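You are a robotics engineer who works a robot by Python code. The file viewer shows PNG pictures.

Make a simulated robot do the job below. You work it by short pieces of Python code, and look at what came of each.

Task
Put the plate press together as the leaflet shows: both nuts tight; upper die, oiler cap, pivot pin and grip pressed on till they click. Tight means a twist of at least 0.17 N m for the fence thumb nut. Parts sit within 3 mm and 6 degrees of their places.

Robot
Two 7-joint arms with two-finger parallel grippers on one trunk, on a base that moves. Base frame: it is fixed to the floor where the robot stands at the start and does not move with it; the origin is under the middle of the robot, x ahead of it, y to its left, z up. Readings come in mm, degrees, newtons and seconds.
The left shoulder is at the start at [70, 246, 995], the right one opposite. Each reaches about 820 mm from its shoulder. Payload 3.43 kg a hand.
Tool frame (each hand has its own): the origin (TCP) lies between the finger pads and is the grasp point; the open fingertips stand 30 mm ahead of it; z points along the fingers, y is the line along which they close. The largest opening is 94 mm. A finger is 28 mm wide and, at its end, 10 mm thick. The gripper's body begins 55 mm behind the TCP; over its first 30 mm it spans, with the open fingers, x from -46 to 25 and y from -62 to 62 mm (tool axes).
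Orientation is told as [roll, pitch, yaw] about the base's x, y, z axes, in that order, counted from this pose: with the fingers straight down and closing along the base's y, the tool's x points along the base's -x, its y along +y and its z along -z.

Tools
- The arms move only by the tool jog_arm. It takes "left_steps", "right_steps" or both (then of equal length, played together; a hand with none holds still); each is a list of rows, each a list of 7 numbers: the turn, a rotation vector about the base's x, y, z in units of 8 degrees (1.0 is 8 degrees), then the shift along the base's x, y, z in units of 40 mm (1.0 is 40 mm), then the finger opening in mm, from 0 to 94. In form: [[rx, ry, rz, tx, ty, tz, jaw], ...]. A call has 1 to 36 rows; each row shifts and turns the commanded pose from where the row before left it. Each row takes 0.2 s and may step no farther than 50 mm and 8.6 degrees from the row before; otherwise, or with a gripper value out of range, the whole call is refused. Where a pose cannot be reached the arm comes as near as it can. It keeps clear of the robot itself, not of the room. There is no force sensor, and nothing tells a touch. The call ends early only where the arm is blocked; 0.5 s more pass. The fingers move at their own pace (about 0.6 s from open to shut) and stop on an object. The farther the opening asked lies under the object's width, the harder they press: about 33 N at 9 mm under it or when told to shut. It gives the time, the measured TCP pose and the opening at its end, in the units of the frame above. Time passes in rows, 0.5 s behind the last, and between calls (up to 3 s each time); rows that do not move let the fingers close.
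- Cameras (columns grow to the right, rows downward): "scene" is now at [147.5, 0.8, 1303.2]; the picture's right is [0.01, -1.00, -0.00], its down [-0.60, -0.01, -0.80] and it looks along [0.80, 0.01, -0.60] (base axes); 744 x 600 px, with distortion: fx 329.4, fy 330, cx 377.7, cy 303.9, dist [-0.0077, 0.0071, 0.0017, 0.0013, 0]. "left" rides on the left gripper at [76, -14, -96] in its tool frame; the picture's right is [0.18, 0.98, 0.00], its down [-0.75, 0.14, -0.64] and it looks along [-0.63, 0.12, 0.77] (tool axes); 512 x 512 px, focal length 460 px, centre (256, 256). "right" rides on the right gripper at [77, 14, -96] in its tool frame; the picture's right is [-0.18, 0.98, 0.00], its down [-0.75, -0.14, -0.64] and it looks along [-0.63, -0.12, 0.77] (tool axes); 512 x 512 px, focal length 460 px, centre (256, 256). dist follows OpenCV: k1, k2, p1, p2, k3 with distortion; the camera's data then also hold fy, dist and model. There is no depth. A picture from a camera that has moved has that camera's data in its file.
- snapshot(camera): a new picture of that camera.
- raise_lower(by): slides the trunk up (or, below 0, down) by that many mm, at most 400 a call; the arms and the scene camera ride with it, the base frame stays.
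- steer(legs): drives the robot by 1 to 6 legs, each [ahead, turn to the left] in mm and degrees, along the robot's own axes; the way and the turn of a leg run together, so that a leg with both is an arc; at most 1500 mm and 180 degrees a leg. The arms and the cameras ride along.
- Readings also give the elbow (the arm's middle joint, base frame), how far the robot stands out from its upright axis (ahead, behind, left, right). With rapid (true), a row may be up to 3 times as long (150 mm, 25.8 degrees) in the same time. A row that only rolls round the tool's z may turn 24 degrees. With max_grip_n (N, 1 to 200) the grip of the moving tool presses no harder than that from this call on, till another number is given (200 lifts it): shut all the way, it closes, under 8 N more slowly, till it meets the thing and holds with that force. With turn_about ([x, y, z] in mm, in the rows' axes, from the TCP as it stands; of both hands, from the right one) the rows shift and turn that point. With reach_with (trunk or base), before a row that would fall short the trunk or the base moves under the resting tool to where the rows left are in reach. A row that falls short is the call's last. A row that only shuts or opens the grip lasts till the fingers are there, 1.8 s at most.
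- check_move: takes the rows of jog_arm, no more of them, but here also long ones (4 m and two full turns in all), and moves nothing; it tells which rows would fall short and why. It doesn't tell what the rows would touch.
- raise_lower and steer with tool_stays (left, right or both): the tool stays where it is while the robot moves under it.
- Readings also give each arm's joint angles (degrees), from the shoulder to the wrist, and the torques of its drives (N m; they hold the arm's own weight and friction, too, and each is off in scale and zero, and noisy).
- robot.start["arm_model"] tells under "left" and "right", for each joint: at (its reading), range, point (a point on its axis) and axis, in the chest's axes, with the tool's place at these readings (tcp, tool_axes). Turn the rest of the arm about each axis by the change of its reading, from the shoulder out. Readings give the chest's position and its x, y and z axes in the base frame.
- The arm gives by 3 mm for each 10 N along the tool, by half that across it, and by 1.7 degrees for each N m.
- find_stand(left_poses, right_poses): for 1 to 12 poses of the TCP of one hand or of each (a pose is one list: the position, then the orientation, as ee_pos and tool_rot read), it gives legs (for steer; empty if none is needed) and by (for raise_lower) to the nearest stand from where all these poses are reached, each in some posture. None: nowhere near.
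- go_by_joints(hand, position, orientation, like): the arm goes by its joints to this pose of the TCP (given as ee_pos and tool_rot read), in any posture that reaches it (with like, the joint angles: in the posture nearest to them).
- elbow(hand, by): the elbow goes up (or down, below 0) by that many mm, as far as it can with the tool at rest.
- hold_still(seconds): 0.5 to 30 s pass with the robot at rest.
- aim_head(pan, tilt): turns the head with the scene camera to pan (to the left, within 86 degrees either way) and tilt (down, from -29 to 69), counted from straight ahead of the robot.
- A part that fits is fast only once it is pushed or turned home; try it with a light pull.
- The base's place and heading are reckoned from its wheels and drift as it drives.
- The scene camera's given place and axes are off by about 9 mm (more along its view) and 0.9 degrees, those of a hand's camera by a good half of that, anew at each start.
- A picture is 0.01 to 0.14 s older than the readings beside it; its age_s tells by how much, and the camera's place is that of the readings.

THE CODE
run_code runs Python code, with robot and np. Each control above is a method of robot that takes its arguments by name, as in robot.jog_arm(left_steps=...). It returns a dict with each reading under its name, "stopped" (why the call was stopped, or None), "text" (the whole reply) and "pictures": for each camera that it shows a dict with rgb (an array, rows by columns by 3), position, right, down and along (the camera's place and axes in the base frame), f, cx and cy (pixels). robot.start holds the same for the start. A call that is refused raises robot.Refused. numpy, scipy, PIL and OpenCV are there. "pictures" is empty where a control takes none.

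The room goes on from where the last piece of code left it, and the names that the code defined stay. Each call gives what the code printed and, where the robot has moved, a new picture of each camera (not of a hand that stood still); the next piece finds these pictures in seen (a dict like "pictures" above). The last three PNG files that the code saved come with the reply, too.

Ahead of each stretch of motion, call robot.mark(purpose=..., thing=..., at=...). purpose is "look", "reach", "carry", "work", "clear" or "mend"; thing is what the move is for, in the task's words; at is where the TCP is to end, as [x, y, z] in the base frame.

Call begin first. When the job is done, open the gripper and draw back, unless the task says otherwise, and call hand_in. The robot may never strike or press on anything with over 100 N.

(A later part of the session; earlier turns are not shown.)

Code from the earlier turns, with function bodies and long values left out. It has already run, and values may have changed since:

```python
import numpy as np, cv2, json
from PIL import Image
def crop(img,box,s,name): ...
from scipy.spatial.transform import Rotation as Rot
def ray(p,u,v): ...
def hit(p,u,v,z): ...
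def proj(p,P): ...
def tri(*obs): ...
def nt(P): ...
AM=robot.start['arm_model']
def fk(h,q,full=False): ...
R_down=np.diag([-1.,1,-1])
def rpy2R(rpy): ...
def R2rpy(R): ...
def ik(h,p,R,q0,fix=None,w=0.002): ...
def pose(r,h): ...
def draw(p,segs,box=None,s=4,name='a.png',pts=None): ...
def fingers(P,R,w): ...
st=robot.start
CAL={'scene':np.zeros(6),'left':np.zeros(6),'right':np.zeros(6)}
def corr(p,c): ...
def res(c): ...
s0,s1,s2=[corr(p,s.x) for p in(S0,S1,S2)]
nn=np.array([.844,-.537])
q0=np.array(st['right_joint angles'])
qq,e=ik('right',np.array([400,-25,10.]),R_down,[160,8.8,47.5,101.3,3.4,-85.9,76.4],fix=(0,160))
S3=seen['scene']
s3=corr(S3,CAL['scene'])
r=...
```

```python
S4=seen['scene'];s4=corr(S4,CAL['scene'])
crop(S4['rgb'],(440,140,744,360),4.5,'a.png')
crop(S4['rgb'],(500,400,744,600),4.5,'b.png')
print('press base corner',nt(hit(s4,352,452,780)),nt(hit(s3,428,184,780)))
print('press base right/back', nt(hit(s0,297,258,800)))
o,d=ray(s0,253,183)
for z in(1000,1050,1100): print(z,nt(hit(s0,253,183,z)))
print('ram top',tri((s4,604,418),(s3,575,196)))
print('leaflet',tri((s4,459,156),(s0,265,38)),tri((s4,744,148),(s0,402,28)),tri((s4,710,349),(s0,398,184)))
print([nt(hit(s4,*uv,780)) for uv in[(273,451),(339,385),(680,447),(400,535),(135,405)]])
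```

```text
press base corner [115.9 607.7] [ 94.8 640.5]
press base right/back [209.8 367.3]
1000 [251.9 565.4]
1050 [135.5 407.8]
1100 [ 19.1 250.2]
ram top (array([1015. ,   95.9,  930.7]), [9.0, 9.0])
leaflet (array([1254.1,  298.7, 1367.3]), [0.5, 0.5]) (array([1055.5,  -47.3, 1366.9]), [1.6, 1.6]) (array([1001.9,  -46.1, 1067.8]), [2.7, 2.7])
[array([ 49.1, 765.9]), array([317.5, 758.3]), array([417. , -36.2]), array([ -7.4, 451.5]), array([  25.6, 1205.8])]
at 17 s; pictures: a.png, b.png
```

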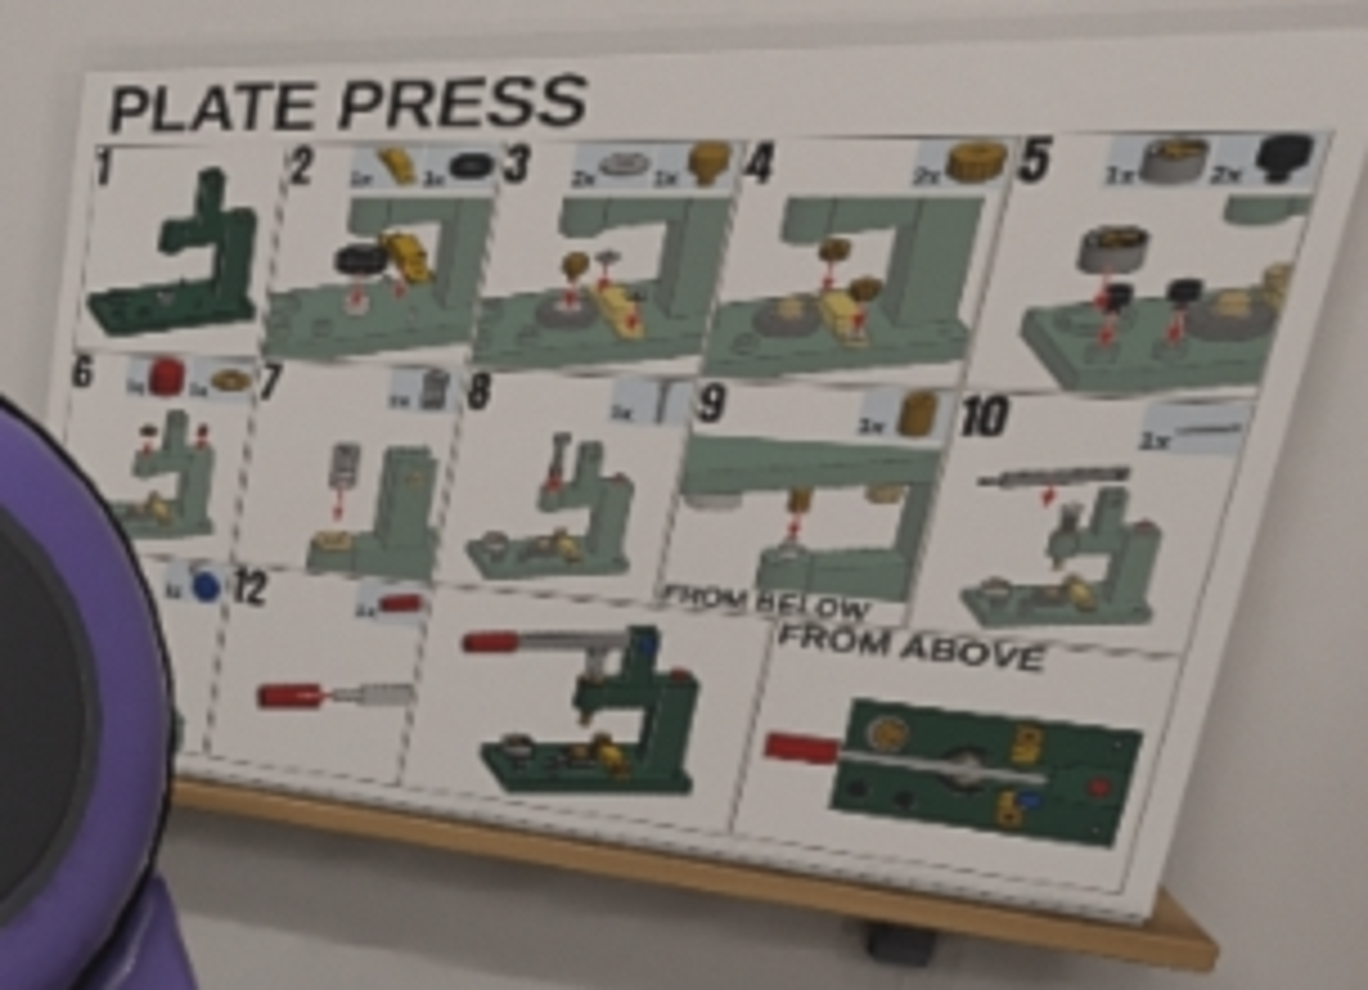

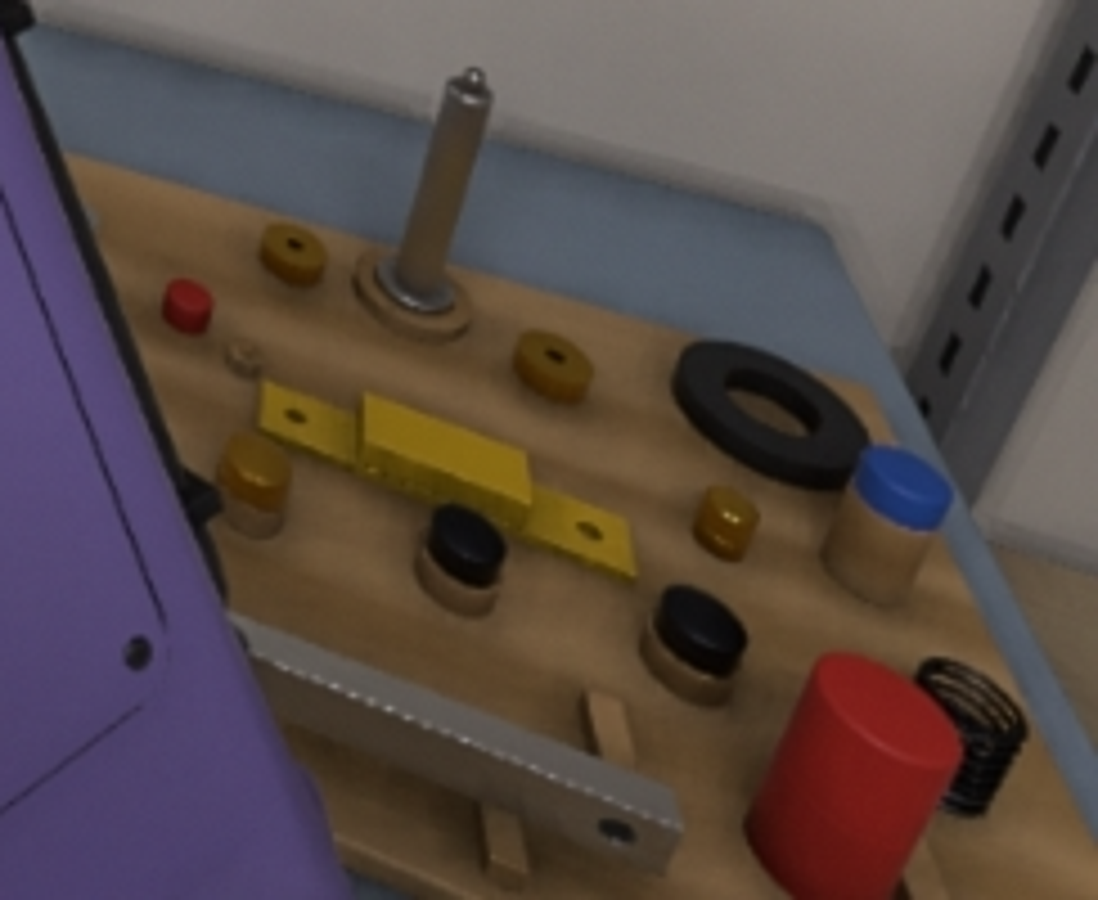

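```python
robot.mark(purpose="reach",thing="plate press",at=[1200,430,1148])
r=robot.raise_lower(by=120)
r=robot.steer(legs=[[235,-86]])
print(r['text']);print(nt(r['robot x, y, heading']))
if not r['stopped']:
    r=robot.aim_head(pan=0,tilt=40)
```

```text
time: 23.5
left_ee_pos: [1196.7, 453.1, 1159.3]
left_tool_rot: [0.0, 0.0, -30.2]
left_grip_width: 93.8
left_joint angles: [159.1, 11.1, 25.4, 84.3, 11.1, -97.5, 53.5]
left_joint torques: [12.91, 2.06, 2.8, -6.65, 0.04, 0.04, 0.04]
left_elbow: [991.6, 718.8, 1372.6]
right_ee_pos: [1009.0, 345.0, 1124.6]
right_tool_rot: [0.1, 0.0, -30.1]
right_grip_width: 93.7
right_joint angles: [159.1, 11.2, 49.4, 100.9, 2.3, -88.7, 78.8]
right_joint torques: [7.68, 2.4, 5.53, -4.74, 0.03, -0.03, -0.03]
right_elbow: [699.9, 228.5, 1378.0]
trunk travel left (down, up): [-694.0, 146.0]
robot x, y, heading: [674.0, 567.9, -30.3]
stands out: [568.0, 272.0, 359.0, 348.0]
chest position: [676.3, 568.1, 1114.0]
chest axes: [[0.8641, -0.5033, -0.0004], [0.5033, 0.8641, 0.0002], [0.0002, -0.0004, 1.0]]
head pan, tilt: [-61.9, 22.0]
cut short: leg 1
[-323.5  379.8]
at 25 s; pictures: scene, right, left
```

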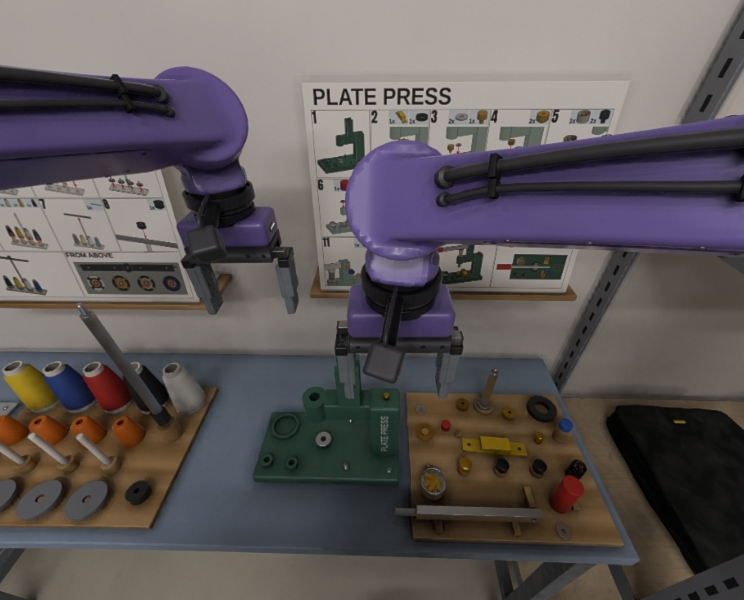

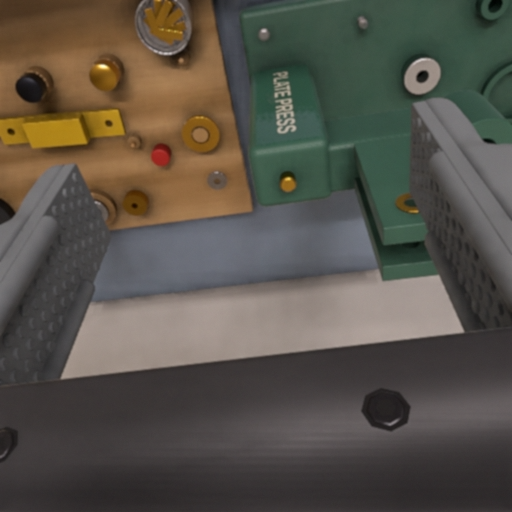

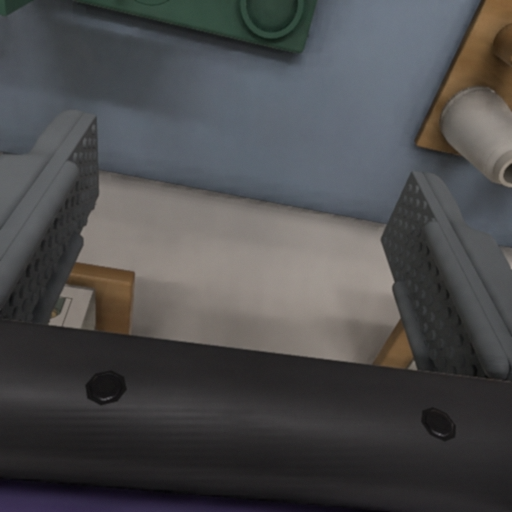

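```python
def avg(cam,n=6):
    ps=[robot.snapshot(camera=cam)['pictures'][cam] for i in range(n)]
    p=dict(ps[-1]);p['rgb']=np.clip(np.mean([q['rgb'].astype(float) for q in ps],0)+.5,0,255).astype(np.uint8);return p
S5=avg('scene');R5=avg('right');L5=avg('left');last=r
def gcrop(p,box,s,name,grid=20,gam=1.0):
    img=p['rgb'] if isinstance(p,dict) else p
    img=(255*(img/255.)**gam).astype(np.uint8)
    im=Image.fromarray(img).crop(box);im=np.array(im.resize((int(im.width*s),int(im.height*s)),Image.BICUBIC))
    if grid:
        for u in range((box[0]//grid+1)*grid,box[2],grid):
            x=int(round((u-box[0]+.5)*s-.5));cv2.line(im,(x,0),(x,8),(0,255,255),1);cv2.putText(im,str(u),(x-12,20),0,.4,(0,255,255),1)
        for v in range((box[1]//grid+1)*grid,box[3],grid):
            y=int(round((v-box[1]+.5)*s-.5));cv2.line(im,(0,y),(8,y),(0,255,255),1);cv2.putText(im,str(v),(10,y+4),0,.4,(0,255,255),1)
    if name: Image.fromarray(im).save(name)
    return im
gcrop(S5,(390,360,640,560),5,'a.png',gam=.8)
gcrop(S5,(240,350,420,500),6,'b.png',gam=.8)
gcrop(R5,(0,0,512,300),2.7,'c.png',gam=.8)
```

```text
at 25 s; pictures: a.png, b.png, c.png
```

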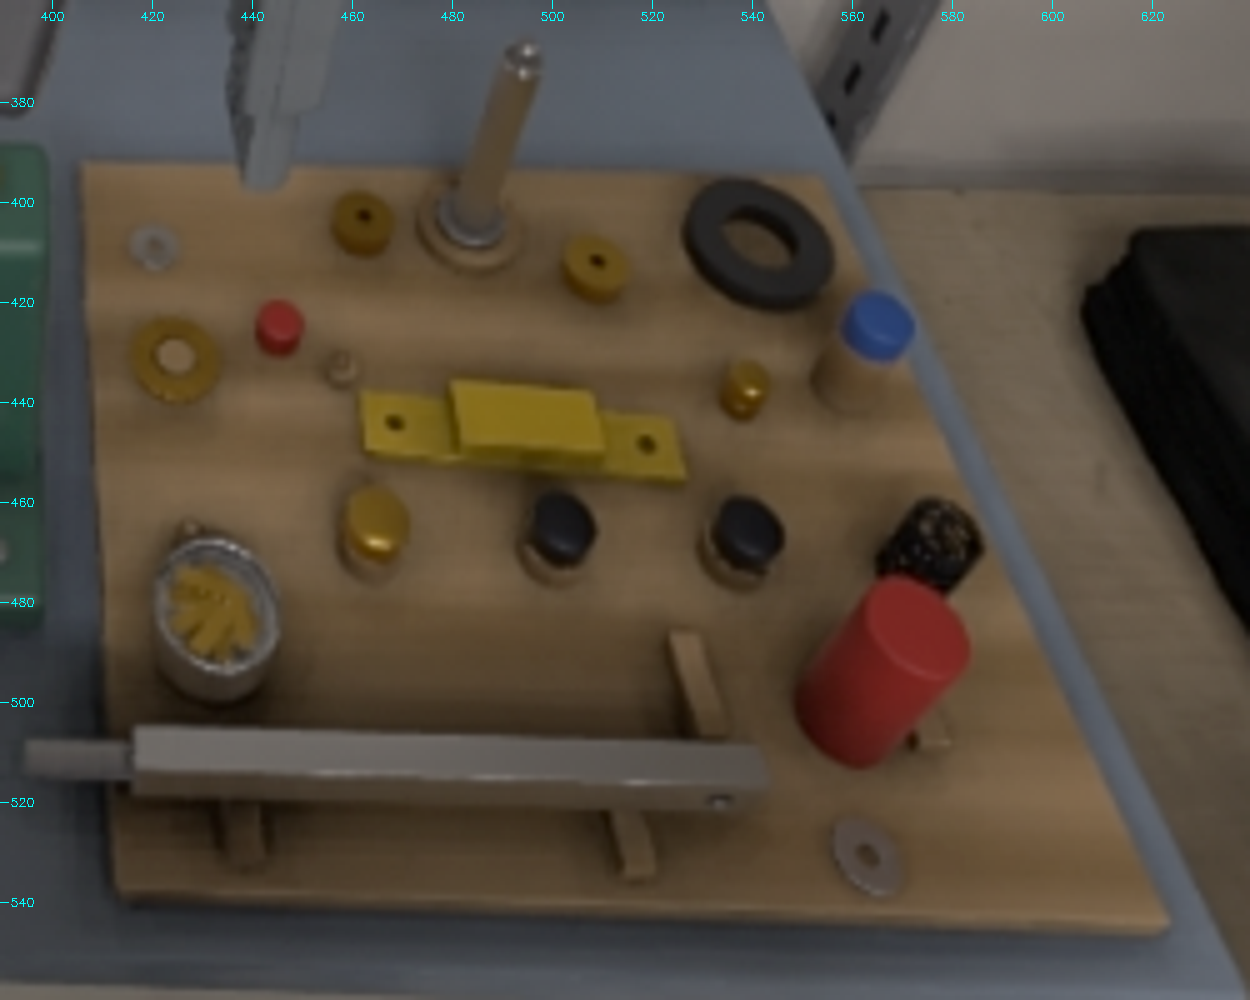

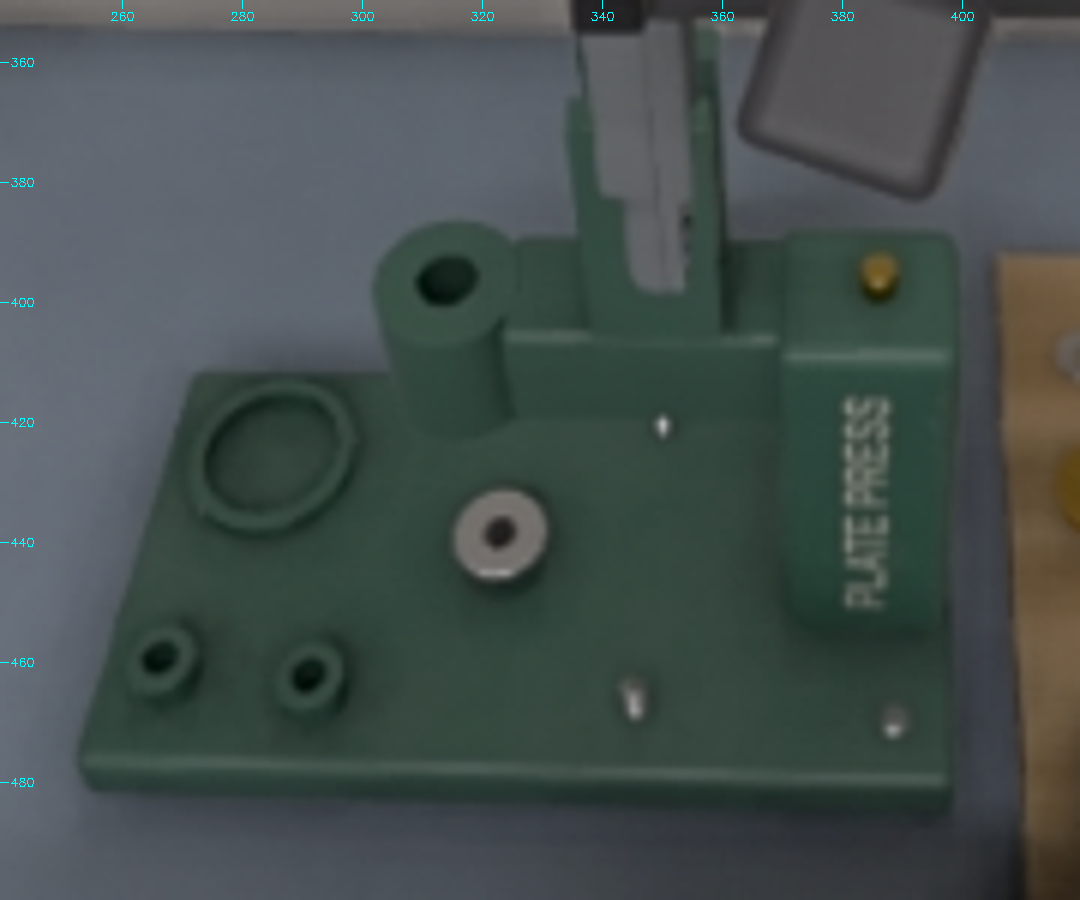

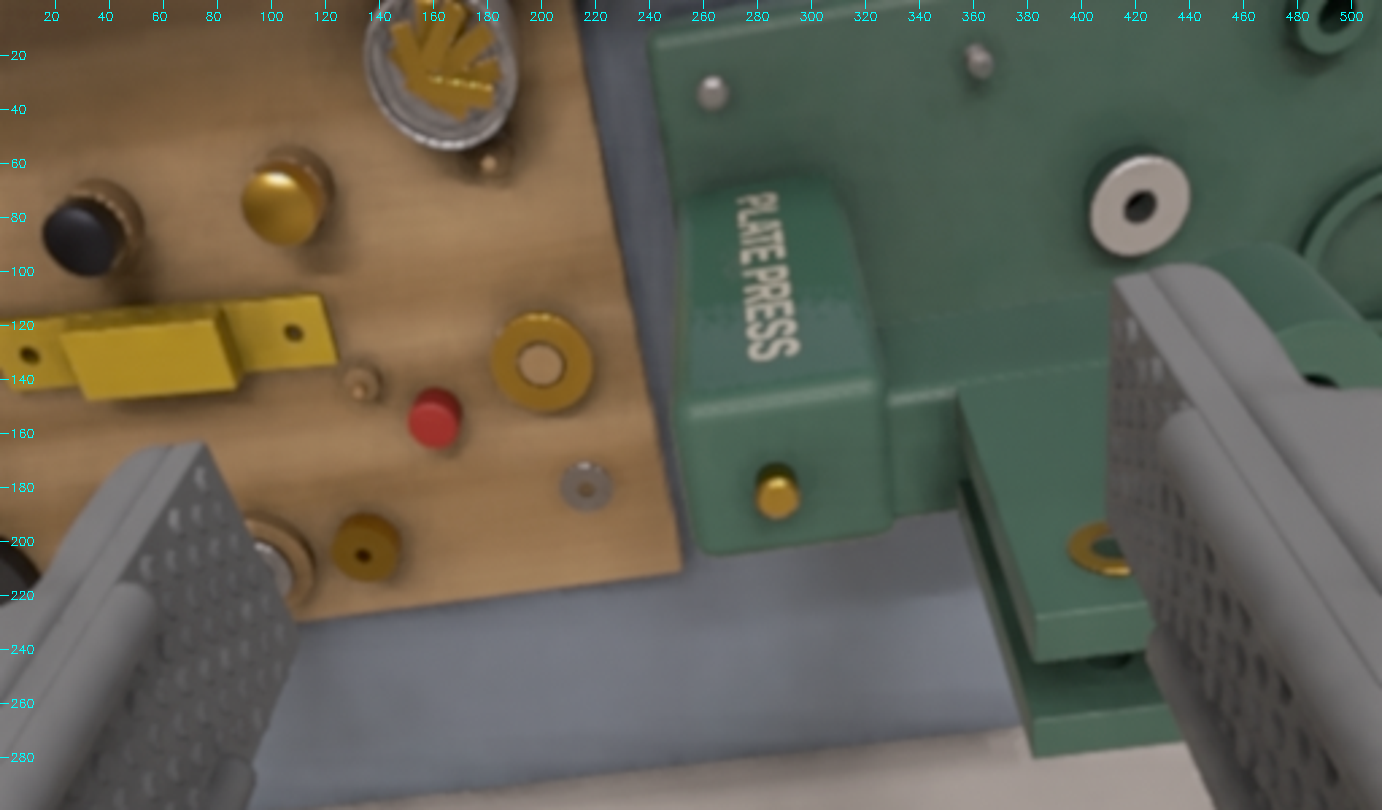

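```python
s5=corr(S5,CAL['scene'])
F={'anvil':((323,438.5),(422,76)),'studF':((345.3,467),(363,23)),'bolt':((388.6,470),(263.5,34.5)),'oiler':((386,394.7),(287.5,184)),
'washerA':((420.5,409),(216.5,180.5)),'seat':((424.5,430.7),(200,135)),'cap':((445.5,424),(160,156.5)),'nutA':((462.4,402.8),(134,205.3)),
'fh1':((468.5,444.2),(108,123)),'fh2':((519,448.2),(10.5,131)),'trayBL':((405.7,392),(251.5,211)),'ldie':((465,463.5),(104,76)),'peg1':((502,464),(30,87)),'peg':((458,432),(133.5,143.5)),'baseFR':((398,479),(241,14))}
for k,(a,b) in F.items():
    X,e=tri((s5,*a),(R5,*b));print(k,X,nt(X),e)
for k,uv in dict(FL=(253,476),FR=(398,479),BL=(272,412)).items(): print(k,nt(hit(s5,*uv,800)))
for k,uv in dict(FL=(413,538),FR=(623,543),BL=(405.7,392),BR=(555,395)).items(): print(k,nt(hit(s5,*uv,790)))
print([nt(hit(s5,*uv,780)) for uv in[(0,541),(638,560)]])
```

```text
anvil [1130.5  413.2  852.3] [144.9 494.4] [1.3, 1.3]
studF [1071.1  398.8  839.4] [102.5 450.3] [0.7, 0.7]
bolt [1026.7  338.2  845.9] [ 97.6 375.3] [1.2, 1.2]
oiler [1057.6  325.7 1009.4] [130.4 381.4] [1.1, 1.1]
washerA [1089.3  228.5  858. ] [209.3 316.3] [0.6, 0.6]
seat [1048.1  249.6  860.3] [163.2 312. ] [0.7, 0.7]
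cap [1039.7  208.3  859.3] [178.3 272.7] [0.3, 0.3]
nutA [1056.8  153.5  862.5] [222.2 235.6] [0.1, 0.1]
fh1 [992.7 193.  848.2] [146.8 234.5] [0.3, 0.3]
fh2 [942.6 120.3 844.8] [143.6 146.3] [0.6, 0.6]
trayBL [1125.1  239.4  877. ] [233.7 344.7] [0.8, 0.8]
ldie [965.7 228.7 862.8] [104.9 250.1] [0.0, 0.0]
peg1 [933.6 178.3 864.1] [104.9 190.4] [0.9, 0.9]
peg [1018.3  196.3  852.6] [166.7 251. ] [0.2, 0.2]
baseFR [1003.3  335.7  856. ] [ 79.2 360.7] [0.5, 0.5]
FL [ 98.8 621.2]
FR [103.2 359.3]
BL [229.5 624.5]
FL [ 17.8 335.9]
FR [24.7  6. ]
BL [296.9 339.7]
BR [300.1   7.3]
[array([  -4.5, 1008.3]), array([  6.5, -10.9])]
at 25 s; pictures: none, as the robot has not moved
```

```python
YAW=-31.7
RW=Rot.from_euler('z',YAW,degrees=True).as_matrix();OW=np.array([743,74,0.])
w2b=lambda P:np.array(P,float)@RW.T+OW
b2w=lambda P:(np.array(P,float)-OW)@RW
def T(yaw,tilt=0,spin=0): return (Rot.from_euler('z',yaw,degrees=True)*Rot.from_euler('y',-tilt,degrees=True)).as_matrix()@R_down@Rot.from_euler('z',spin,degrees=True).as_matrix()
def poseW(h,r=None):
    r=r or last;P,R=pose(r,h);return b2w(P),RW.T@R
def camW(p):
    p=dict(p);p['position']=b2w(p['position'])
    for k in('right','down','along'):p[k]=RW.T@np.array(p[k])
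    return p
CMD={h:[*poseW(h),94.] for h in('left','right')}
from scipy.spatial.transform import Slerp
def path(h,wps,v=35,w=7.0,ease=True):
    "wps: list of (P,R,jaw); returns list of absolute poses, one per row"
    P0,R0,j0=CMD[h];K=[(P0,R0,j0)]
    for wp in wps:
        P,R,j=(list(wp)+[None,None])[:3]
        K.append((K[-1][0] if P is None else np.array(P,float),K[-1][1] if R is None else R,K[-1][2] if j is None else j))
    d=[max(np.linalg.norm(b[0]-a[0])/v,np.degrees(Rot.from_matrix(b[1]@a[1].T).magnitude())/w,1e-3) for a,b in zip(K,K[1:])]
    out=[]
    for i,(a,b) in enumerate(zip(K,K[1:])):
        n=max(1,int(np.ceil(d[i]-1e-6)));s=np.arange(1,n+1)/n
        if ease and i==len(d)-1 and n>=2: s=np.r_[s[:-1],1-.35/n,1]
        rv=Rot.from_matrix(b[1]@a[1].T).as_rotvec()
        for x in s: out.append((a[0]+(b[0]-a[0])*x,Rot.from_rotvec(rv*x).as_matrix()@a[1],a[2]+(b[2]-a[2])*x))
    return out
def rows(h,ps):
    P0,R0,_=CMD[h];out=[]
    for P,R,j in ps:
        rv=RW@Rot.from_matrix(R@R0.T).as_rotvec();out.append([*(np.degrees(rv)/8),*(RW@(P-P0)/40),float(np.clip(j,0,94))]);P0,R0=P,R
    return [[float(x) for x in r] for r in out]
def report(hs=('left','right')):
    for h in hs:
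        P,R=poseW(h);e=np.degrees(Rot.from_matrix(R@CMD[h][1].T).as_rotvec())
        print(h,'P',P,'err',P-CMD[h][0],'rot err',e,'jaw',last[h+'_grip_width'],'elbow',b2w(last[h+'_elbow']),'q',last[h+'_joint angles'])
def play(left=None,right=None,**kw):
    global last
    d={h:list(p) for h,p in(('left',left),('right',right)) if p}
    n=max(len(p) for p in d.values())
    for h in d: d[h]+= [d[h][-1]]*(n-len(d[h]))
    for i in range(0,n,36):
        last=robot.jog_arm(**{h+'_steps':rows(h,p[i:i+36]) for h,p in d.items()},**kw)
        for h,p in d.items(): CMD[h]=list(p[i:i+36][-1])
        extra=[l for l in last['text'].split('\n') if not any(l.startswith(x) for x in('time','left_','right_','trunk tr','robot x','stands','chest','head pan'))]
        if extra: print(extra)
        if last['stopped']: print('STOPPED',last['stopped']);break
    report(d.keys());return last
def chk(h,ps): print(robot.check_move(**{h+'_steps':rows(h,ps)[:36]})['text'])
def mark(pu,th,P): robot.mark(purpose=pu,thing=th,at=[round(float(x),1) for x in w2b(P)])
report()
ps=path('right',[((95,260,1110),T(0,-6)),((135,150,1035),T(0,-15))])
chk('right',ps)
mark('reach','fence and rubber ring',(135,150,1035))
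play(right=ps);print(last.keys(),last['chest position'])
```

```text
left P [ 186.5  561.2 1159.5] err [0. 0. 0.] rot err [0. 0. 0.] jaw 93.8 elbow [-127.3  679.2 1372.6] q [159.1, 11.1, 25.4, 84.3, 11.1, -97.5, 53.5]
right P [  83.7  370.5 1124.7] err [0. 0. 0.] rot err [0. 0. 0.] jaw 93.7 elbow [-117.9  108.8 1378. ] q [159.1, 11.2, 49.4, 100.9, 2.3, -88.7, 78.8]
every row is in reach
["right joints allow a turn about the tool's z of: [140.0, -310.0]", 'stopped in row 8 (right hand): the arm was blocked; the commanded pose is now the measured one']
STOPPED stopped in row 8 (right hand): the arm was blocked; the commanded pose is now the measured one
right P [ 114.3  213.2 1075.4] err [-20.7  63.2  40.4] rot err [ 0.3 -4.9  0.1] jaw 93.7 elbow [-106.2   -0.7 1333.8] q [154.4, 33.1, 36.9, 107.2, -5.7, -97.9, 71.5]
dict_keys(['stopped', 'text', 'time', 'left_ee_pos', 'left_tool_rot', 'left_grip_width', 'left_joint angles', 'left_joint torques', 'left_elbow', 'right_ee_pos', 'right_tool_rot', 'right_grip_width', 'right_joint angles', 'right_joint torques', 'right_elbow', "right joints allow a turn about the tool's z of", 'trunk travel left (down, up)', 'robot x, y, heading', 'stands out', 'chest position', 'chest axes', 'head pan, tilt', 'stopped in row 8 (right hand)', 'pictures']) [677.2, 568.9, 1113.8]
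at 27 s; pictures: scene, right
```

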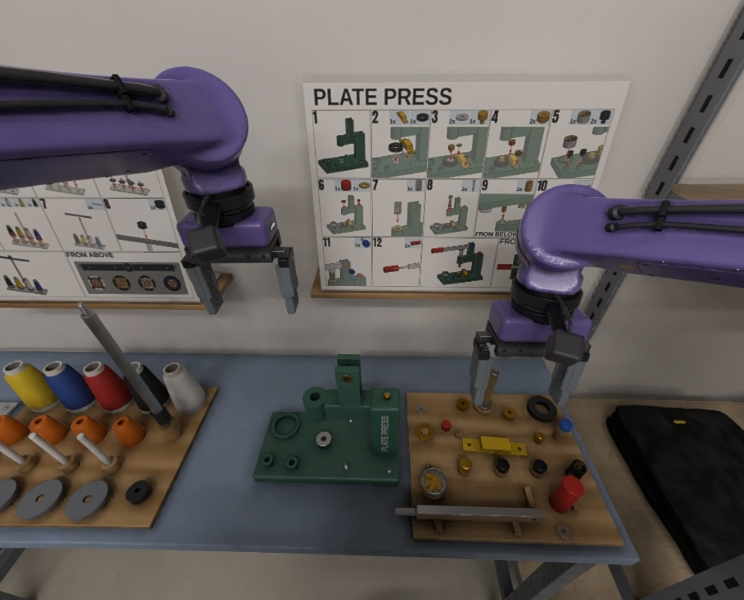

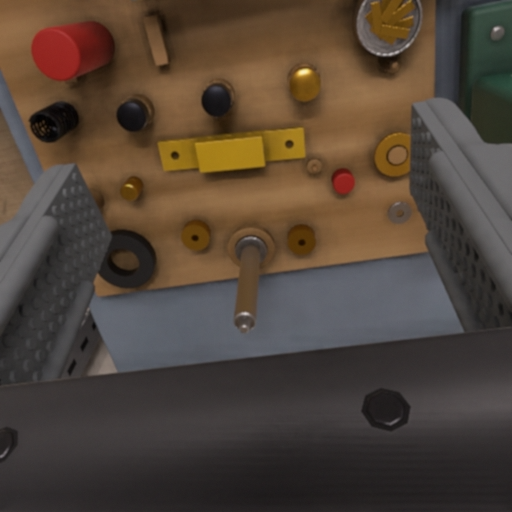

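```python
CMD['right']=[*poseW('right'),94.]
S6=avg('scene');R6=avg('right')
print(last['text'])
def chest(r=None):
    r=r or last
    return b2w(r['chest position']),RW.T@np.array(r['chest axes']).T
def fkW(h,q,ch=None):
    c,M=ch or chest();t,R,p=fk(h,q,True);return c+M@t,M@R,p@M.T+c
def jac(h,q):
    m=AM[h];R=np.eye(3);Tt=np.zeros(3);ax=[];pt=[]
    for i in range(7):
        a=np.array(m['axis'][i]);a=a/np.linalg.norm(a);p=np.array(m['point'][i])
        pt.append(R@p+Tt);ax.append(R@a)
        Ri=Rot.from_rotvec(a*np.radians(q[i]-m['at'][i])).as_matrix();Tt=Tt+R@(p-Ri@p);R=R@Ri
    tcp=R@np.array(m['tcp'])+Tt;Rt=R@np.array(m['tool_axes']).T
    ax=np.array(ax);pt=np.array(pt)
    return tcp,Rt,np.vstack([np.cross(ax,tcp-pt).T/1000,ax.T])
def track(h,q,ps,ch=None,Wt=np.ones(7)):
    c,M=ch or chest();q=np.array(q,float);rg=np.array(AM[h]['range']);out=[]
    for p in ps:
        P=M.T@(p[0]-c);R=M.T@p[1]
        for it in range(12):
            t,Rt,J=jac(h,q);e=np.r_[(P-t)/1000,Rot.from_matrix(R@Rt.T).as_rotvec()]
            if np.linalg.norm(e)<2e-4:break
            w=Wt.copy()
            for k in range(3):
                Jw=J*w;dq=np.degrees(w*(Jw.T@np.linalg.solve(Jw@Jw.T+1e-5*np.eye(6),e)))
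                bad=((q+dq>rg[:,1]-1)&(dq>0))|((q+dq<rg[:,0]+1)&(dq<0))
                if not bad.any():break
                w[bad]=0
            q=q+dq*min(1,5/np.abs(dq).max())
        out.append((q.copy(),np.linalg.norm(e[:3])*1000,np.degrees(np.linalg.norm(e[3:]))))
    return out
for q_,e1,e2 in track('right',[159.1,11.2,49.4,100.9,2.3,-88.7,78.8],ps): print(q_,fkW('right',q_)[0],fkW('right',q_)[2][3])
print(fkW('right',last['right_joint angles']))
gcrop(S6,(295,75,635,300),4.2,'a.png',grid=0)
```

```text
time: 27.1
left_ee_pos: [1196.1, 453.8, 1159.6]
left_tool_rot: [0.0, 0.0, -30.2]
left_grip_width: 93.8
left_joint angles: [159.1, 11.1, 25.4, 84.3, 11.1, -97.5, 53.5]
left_joint torques: [12.3, 1.71, 2.95, -6.86, 0.1, -0.01, 0.07]
left_elbow: [991.6, 718.8, 1372.6]
right_ee_pos: [952.3, 195.3, 1075.4]
right_tool_rot: [0.3, 10.1, -31.5]
right_grip_width: 93.7
right_joint angles: [154.4, 33.1, 36.9, 107.2, -5.7, -97.9, 71.5]
right_joint torques: [8.53, -0.59, 7.97, -3.63, 0.07, 0.01, -0.03]
right_elbow: [652.3, 129.2, 1333.8]
right joints allow a turn about the tool's z of: [140.0, -310.0]
trunk travel left (down, up): [-694.0, 146.0]
robot x, y, heading: [673.9, 567.9, -30.3]
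stands out: [567.0, 272.0, 360.0, 466.0]
chest position: [677.2, 568.9, 1113.8]
chest axes: [[0.8641, -0.5034, 0.0003], [0.5034, 0.8641, -0.0009], [0.0002, 0.0009, 1.0]]
head pan, tilt: [-0.1, 39.9]
stopped in row 8 (right hand): the arm was blocked; the commanded pose is now the measured one
[159.5  15.4  47.1 103.5   1.7 -89.9  77.4] [  86.5  342.9 1121. ] [-120.    89.7 1374.2]
[159.9  19.1  44.6 105.4   1.1 -91.4  76.1] [  89.4  315.3 1117.4] [-121.8   70.5 1370.4]
[160.3  22.6  42.  106.9   0.5 -93.1  74.8] [  92.2  287.6 1113.7] [-124.1   52.2 1365.6]
[160.7  26.   39.2 107.8  -0.1 -95.2  73.5] [  95.  260. 1110.] [-126.8   35.  1360. ]
[158.6  28.9  36.2 107.8  -2.3 -95.8  70.9] [ 105.   232.5 1091.3] [-118.8   20.9 1349.5]
[156.3  31.5  33.2 107.   -4.3 -96.7  68.2] [ 115.   205.  1072.5] [-110.9    8.4 1338.2]
[153.7  33.7  30.6 105.4  -6.  -97.9  65.3] [ 125.   177.5 1053.8] [-102.8   -2.5 1326.3]
[151.8  35.1  29.  103.8  -7.  -98.8  63.4] [ 131.5  159.6 1041.6] [ -97.3   -8.6 1318.3]
[150.8  35.7  28.2 102.9  -7.4 -99.3  62.4] [ 135.  150. 1035.] [ -94.3  -11.6 1313.9]
(array([ 113.3,  213.4, 1074.8]), array([[-1. , -0. , -0.2],
       [-0. ,  1. ,  0. ],
       [ 0.2,  0. , -1. ]]), array([[-241.6,  211.3, 1114.1],
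       [-239.8,  142.2, 1114.1],
       [-207.2,   95.6, 1179.9],
       [-105.9,    2.6, 1331.6],
       [ -12.8,   62.6, 1323.5],
       [ 146.5,  212.8, 1261.9],
       [ 136.9,  212.9, 1207.7]]))
at 27 s; pictures: a.png
```

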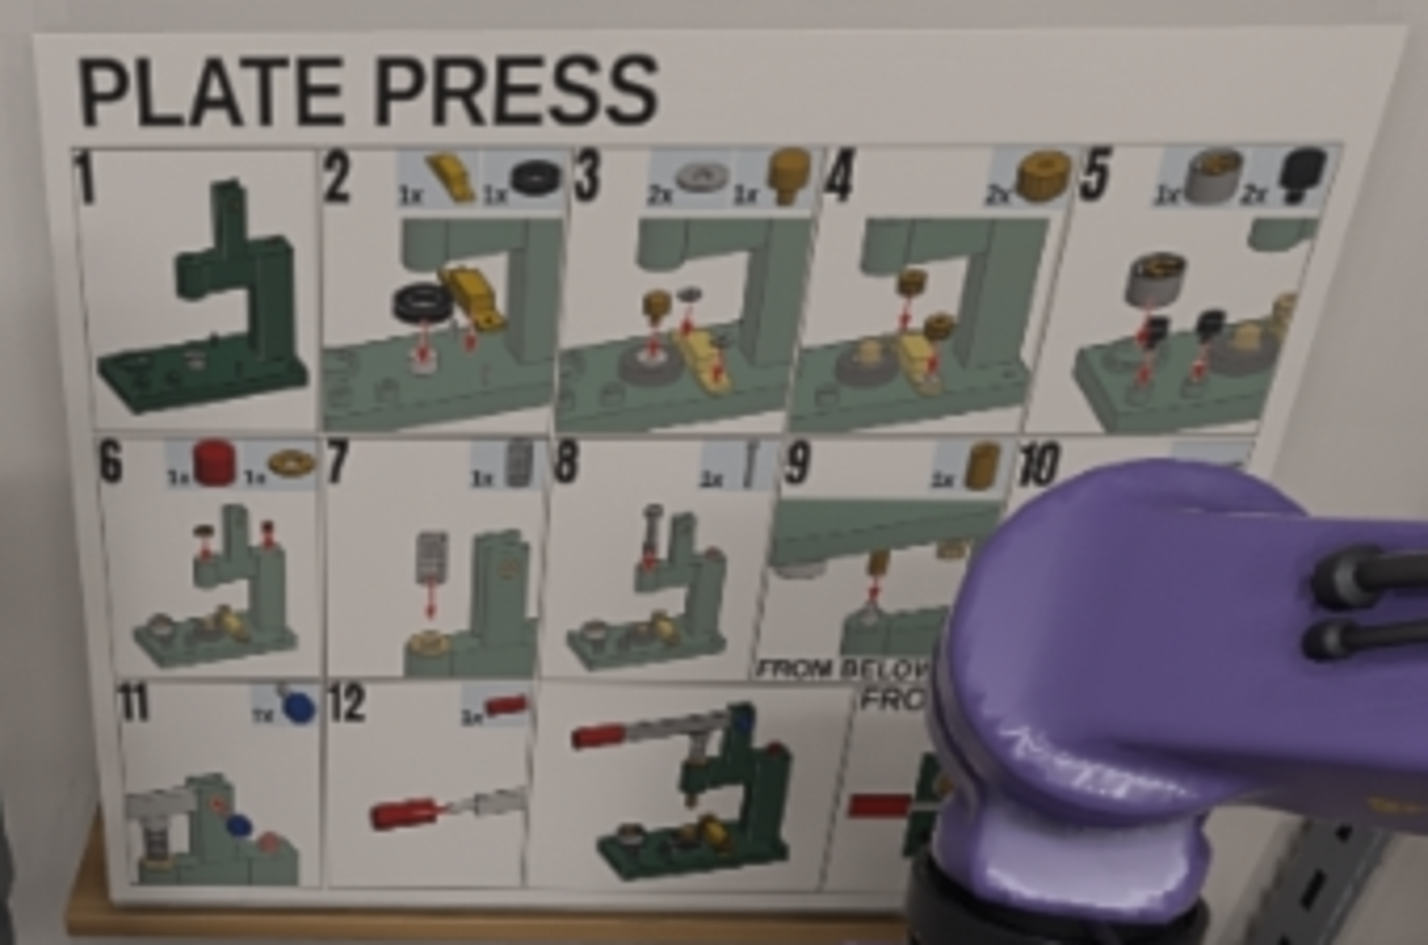

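```python
last6=last
a=draw(R6,fingers(*pose(last,'right'),93.7),(20,140,140,270),6,None)
b=draw(R6,fingers(*pose(last,'right'),93.7),(380,80,500,210),6,None)
Image.fromarray(np.hstack([a,b])).save('a.png')
gcrop(R6,(20,0,260,180),5.5,'b.png',gam=.8)
gcrop(R6,(220,0,512,270),4.6,'c.png',gam=.8)
```

```text
at 27 s; pictures: a.png, b.png, c.png
```

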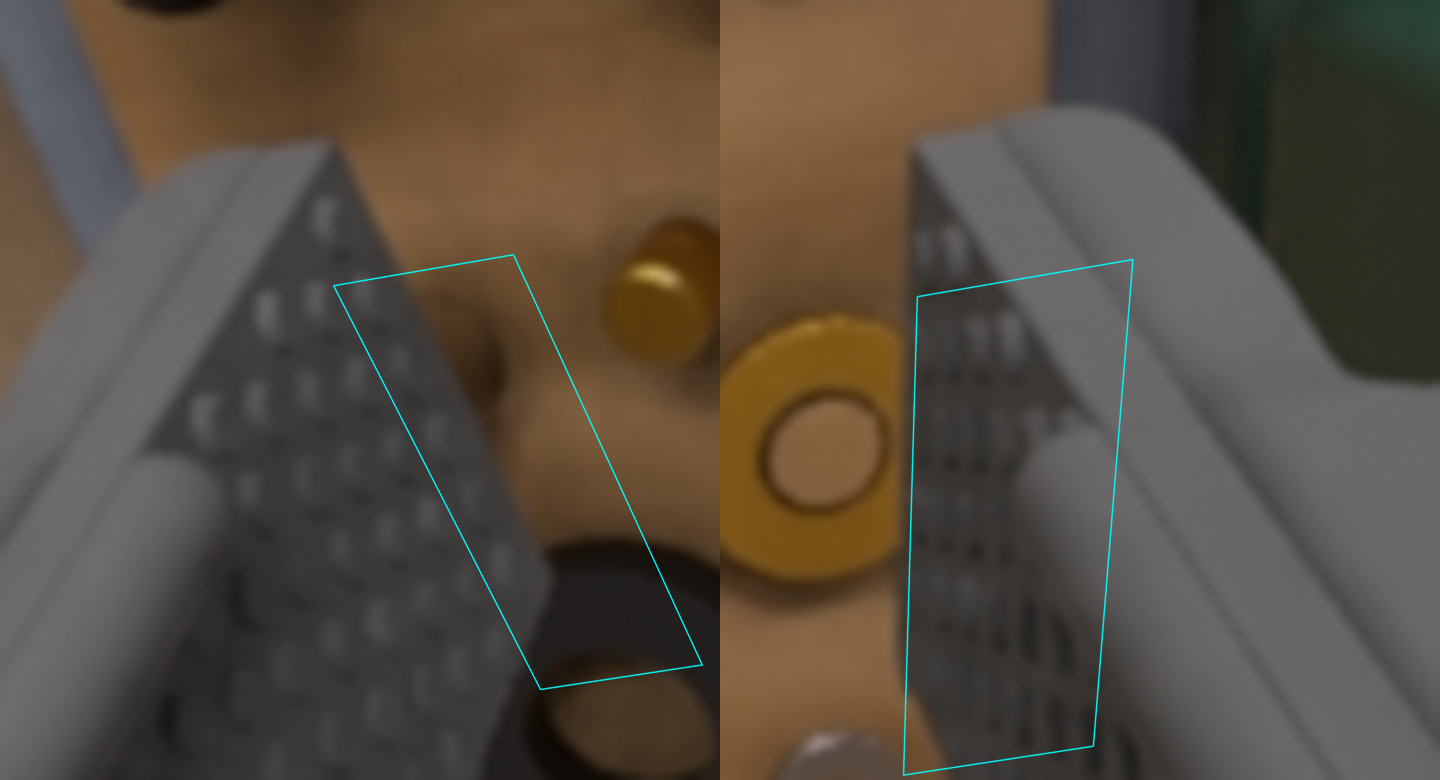

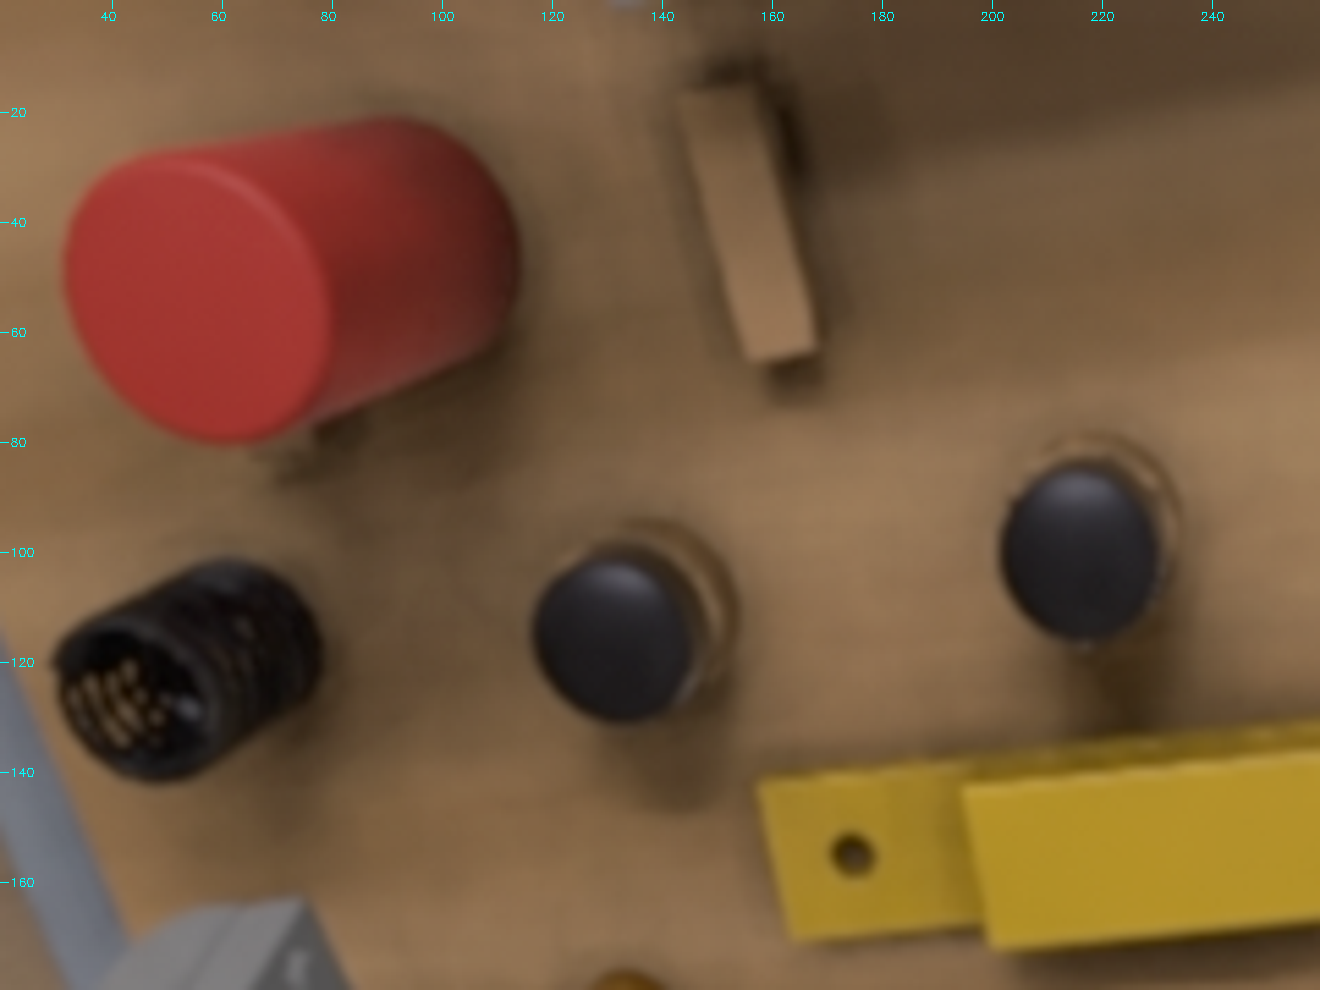

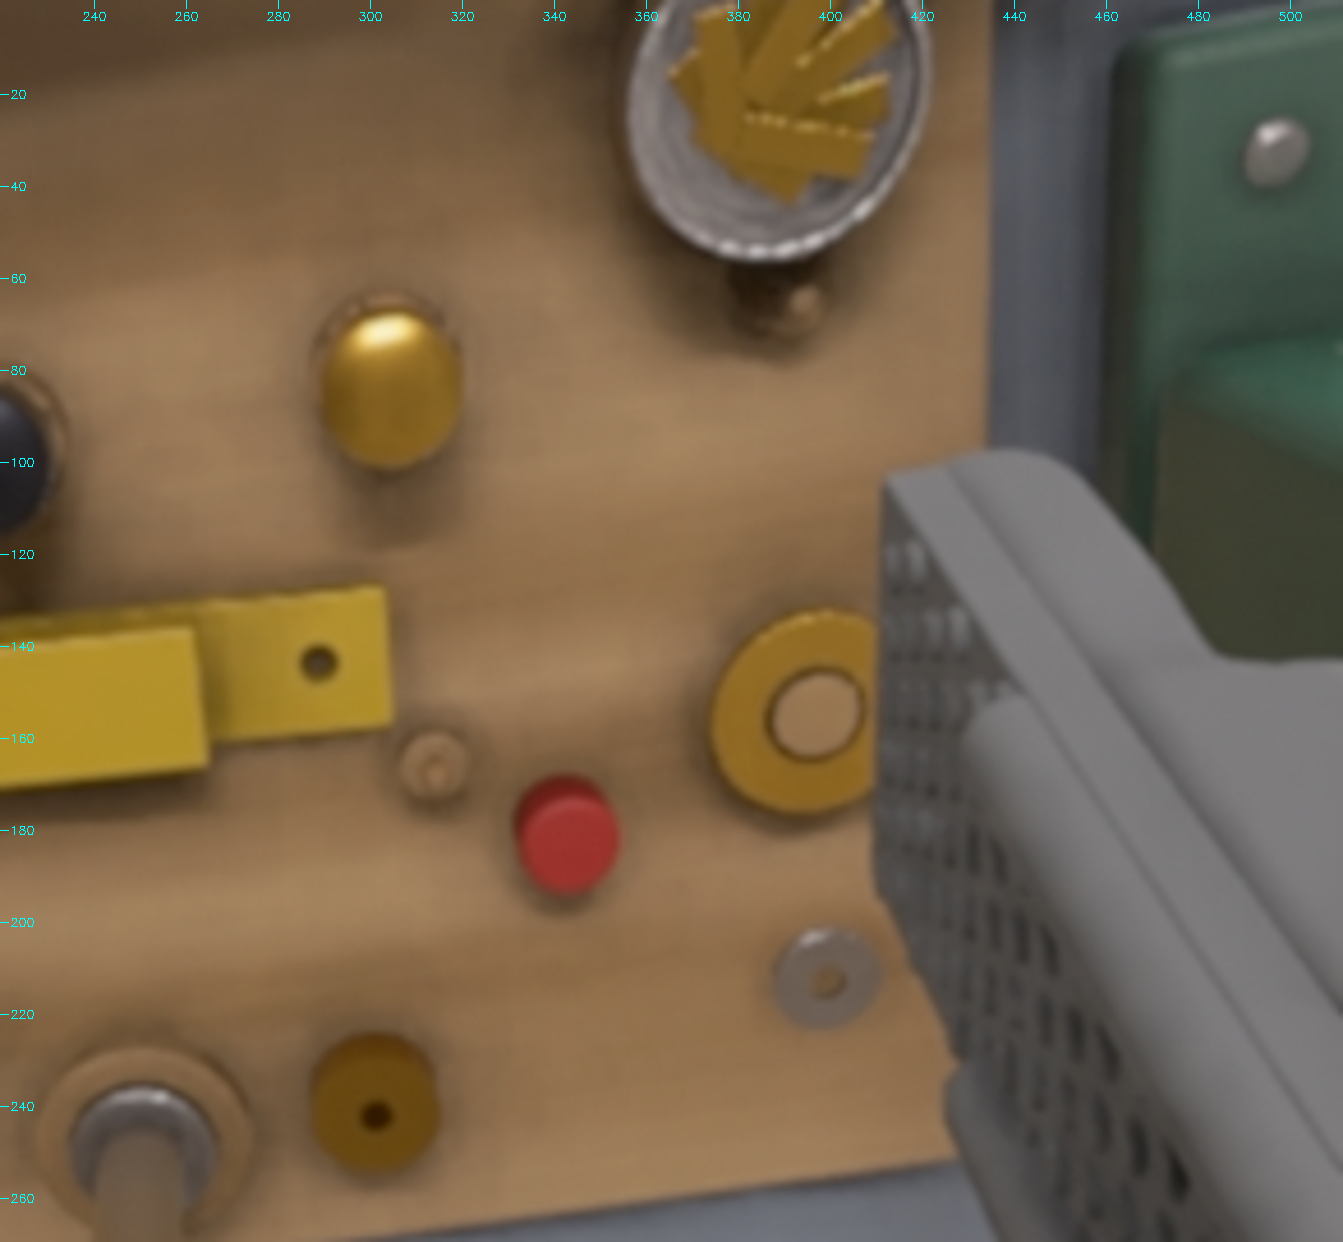

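```python
gcrop(S6,(240,340,420,500),6.5,'a.png',gam=.8)
a=gcrop(L5,(50,90,130,220),6,None,gam=.7);b=gcrop(L5,(360,150,440,280),6,None,gam=.7)
Image.fromarray(np.hstack([a,b])).save('b.png')
gcrop(R6,(80,160,300,350),6,'c.png',gam=.8)
```

```text
at 27 s; pictures: a.png, b.png, c.png
```

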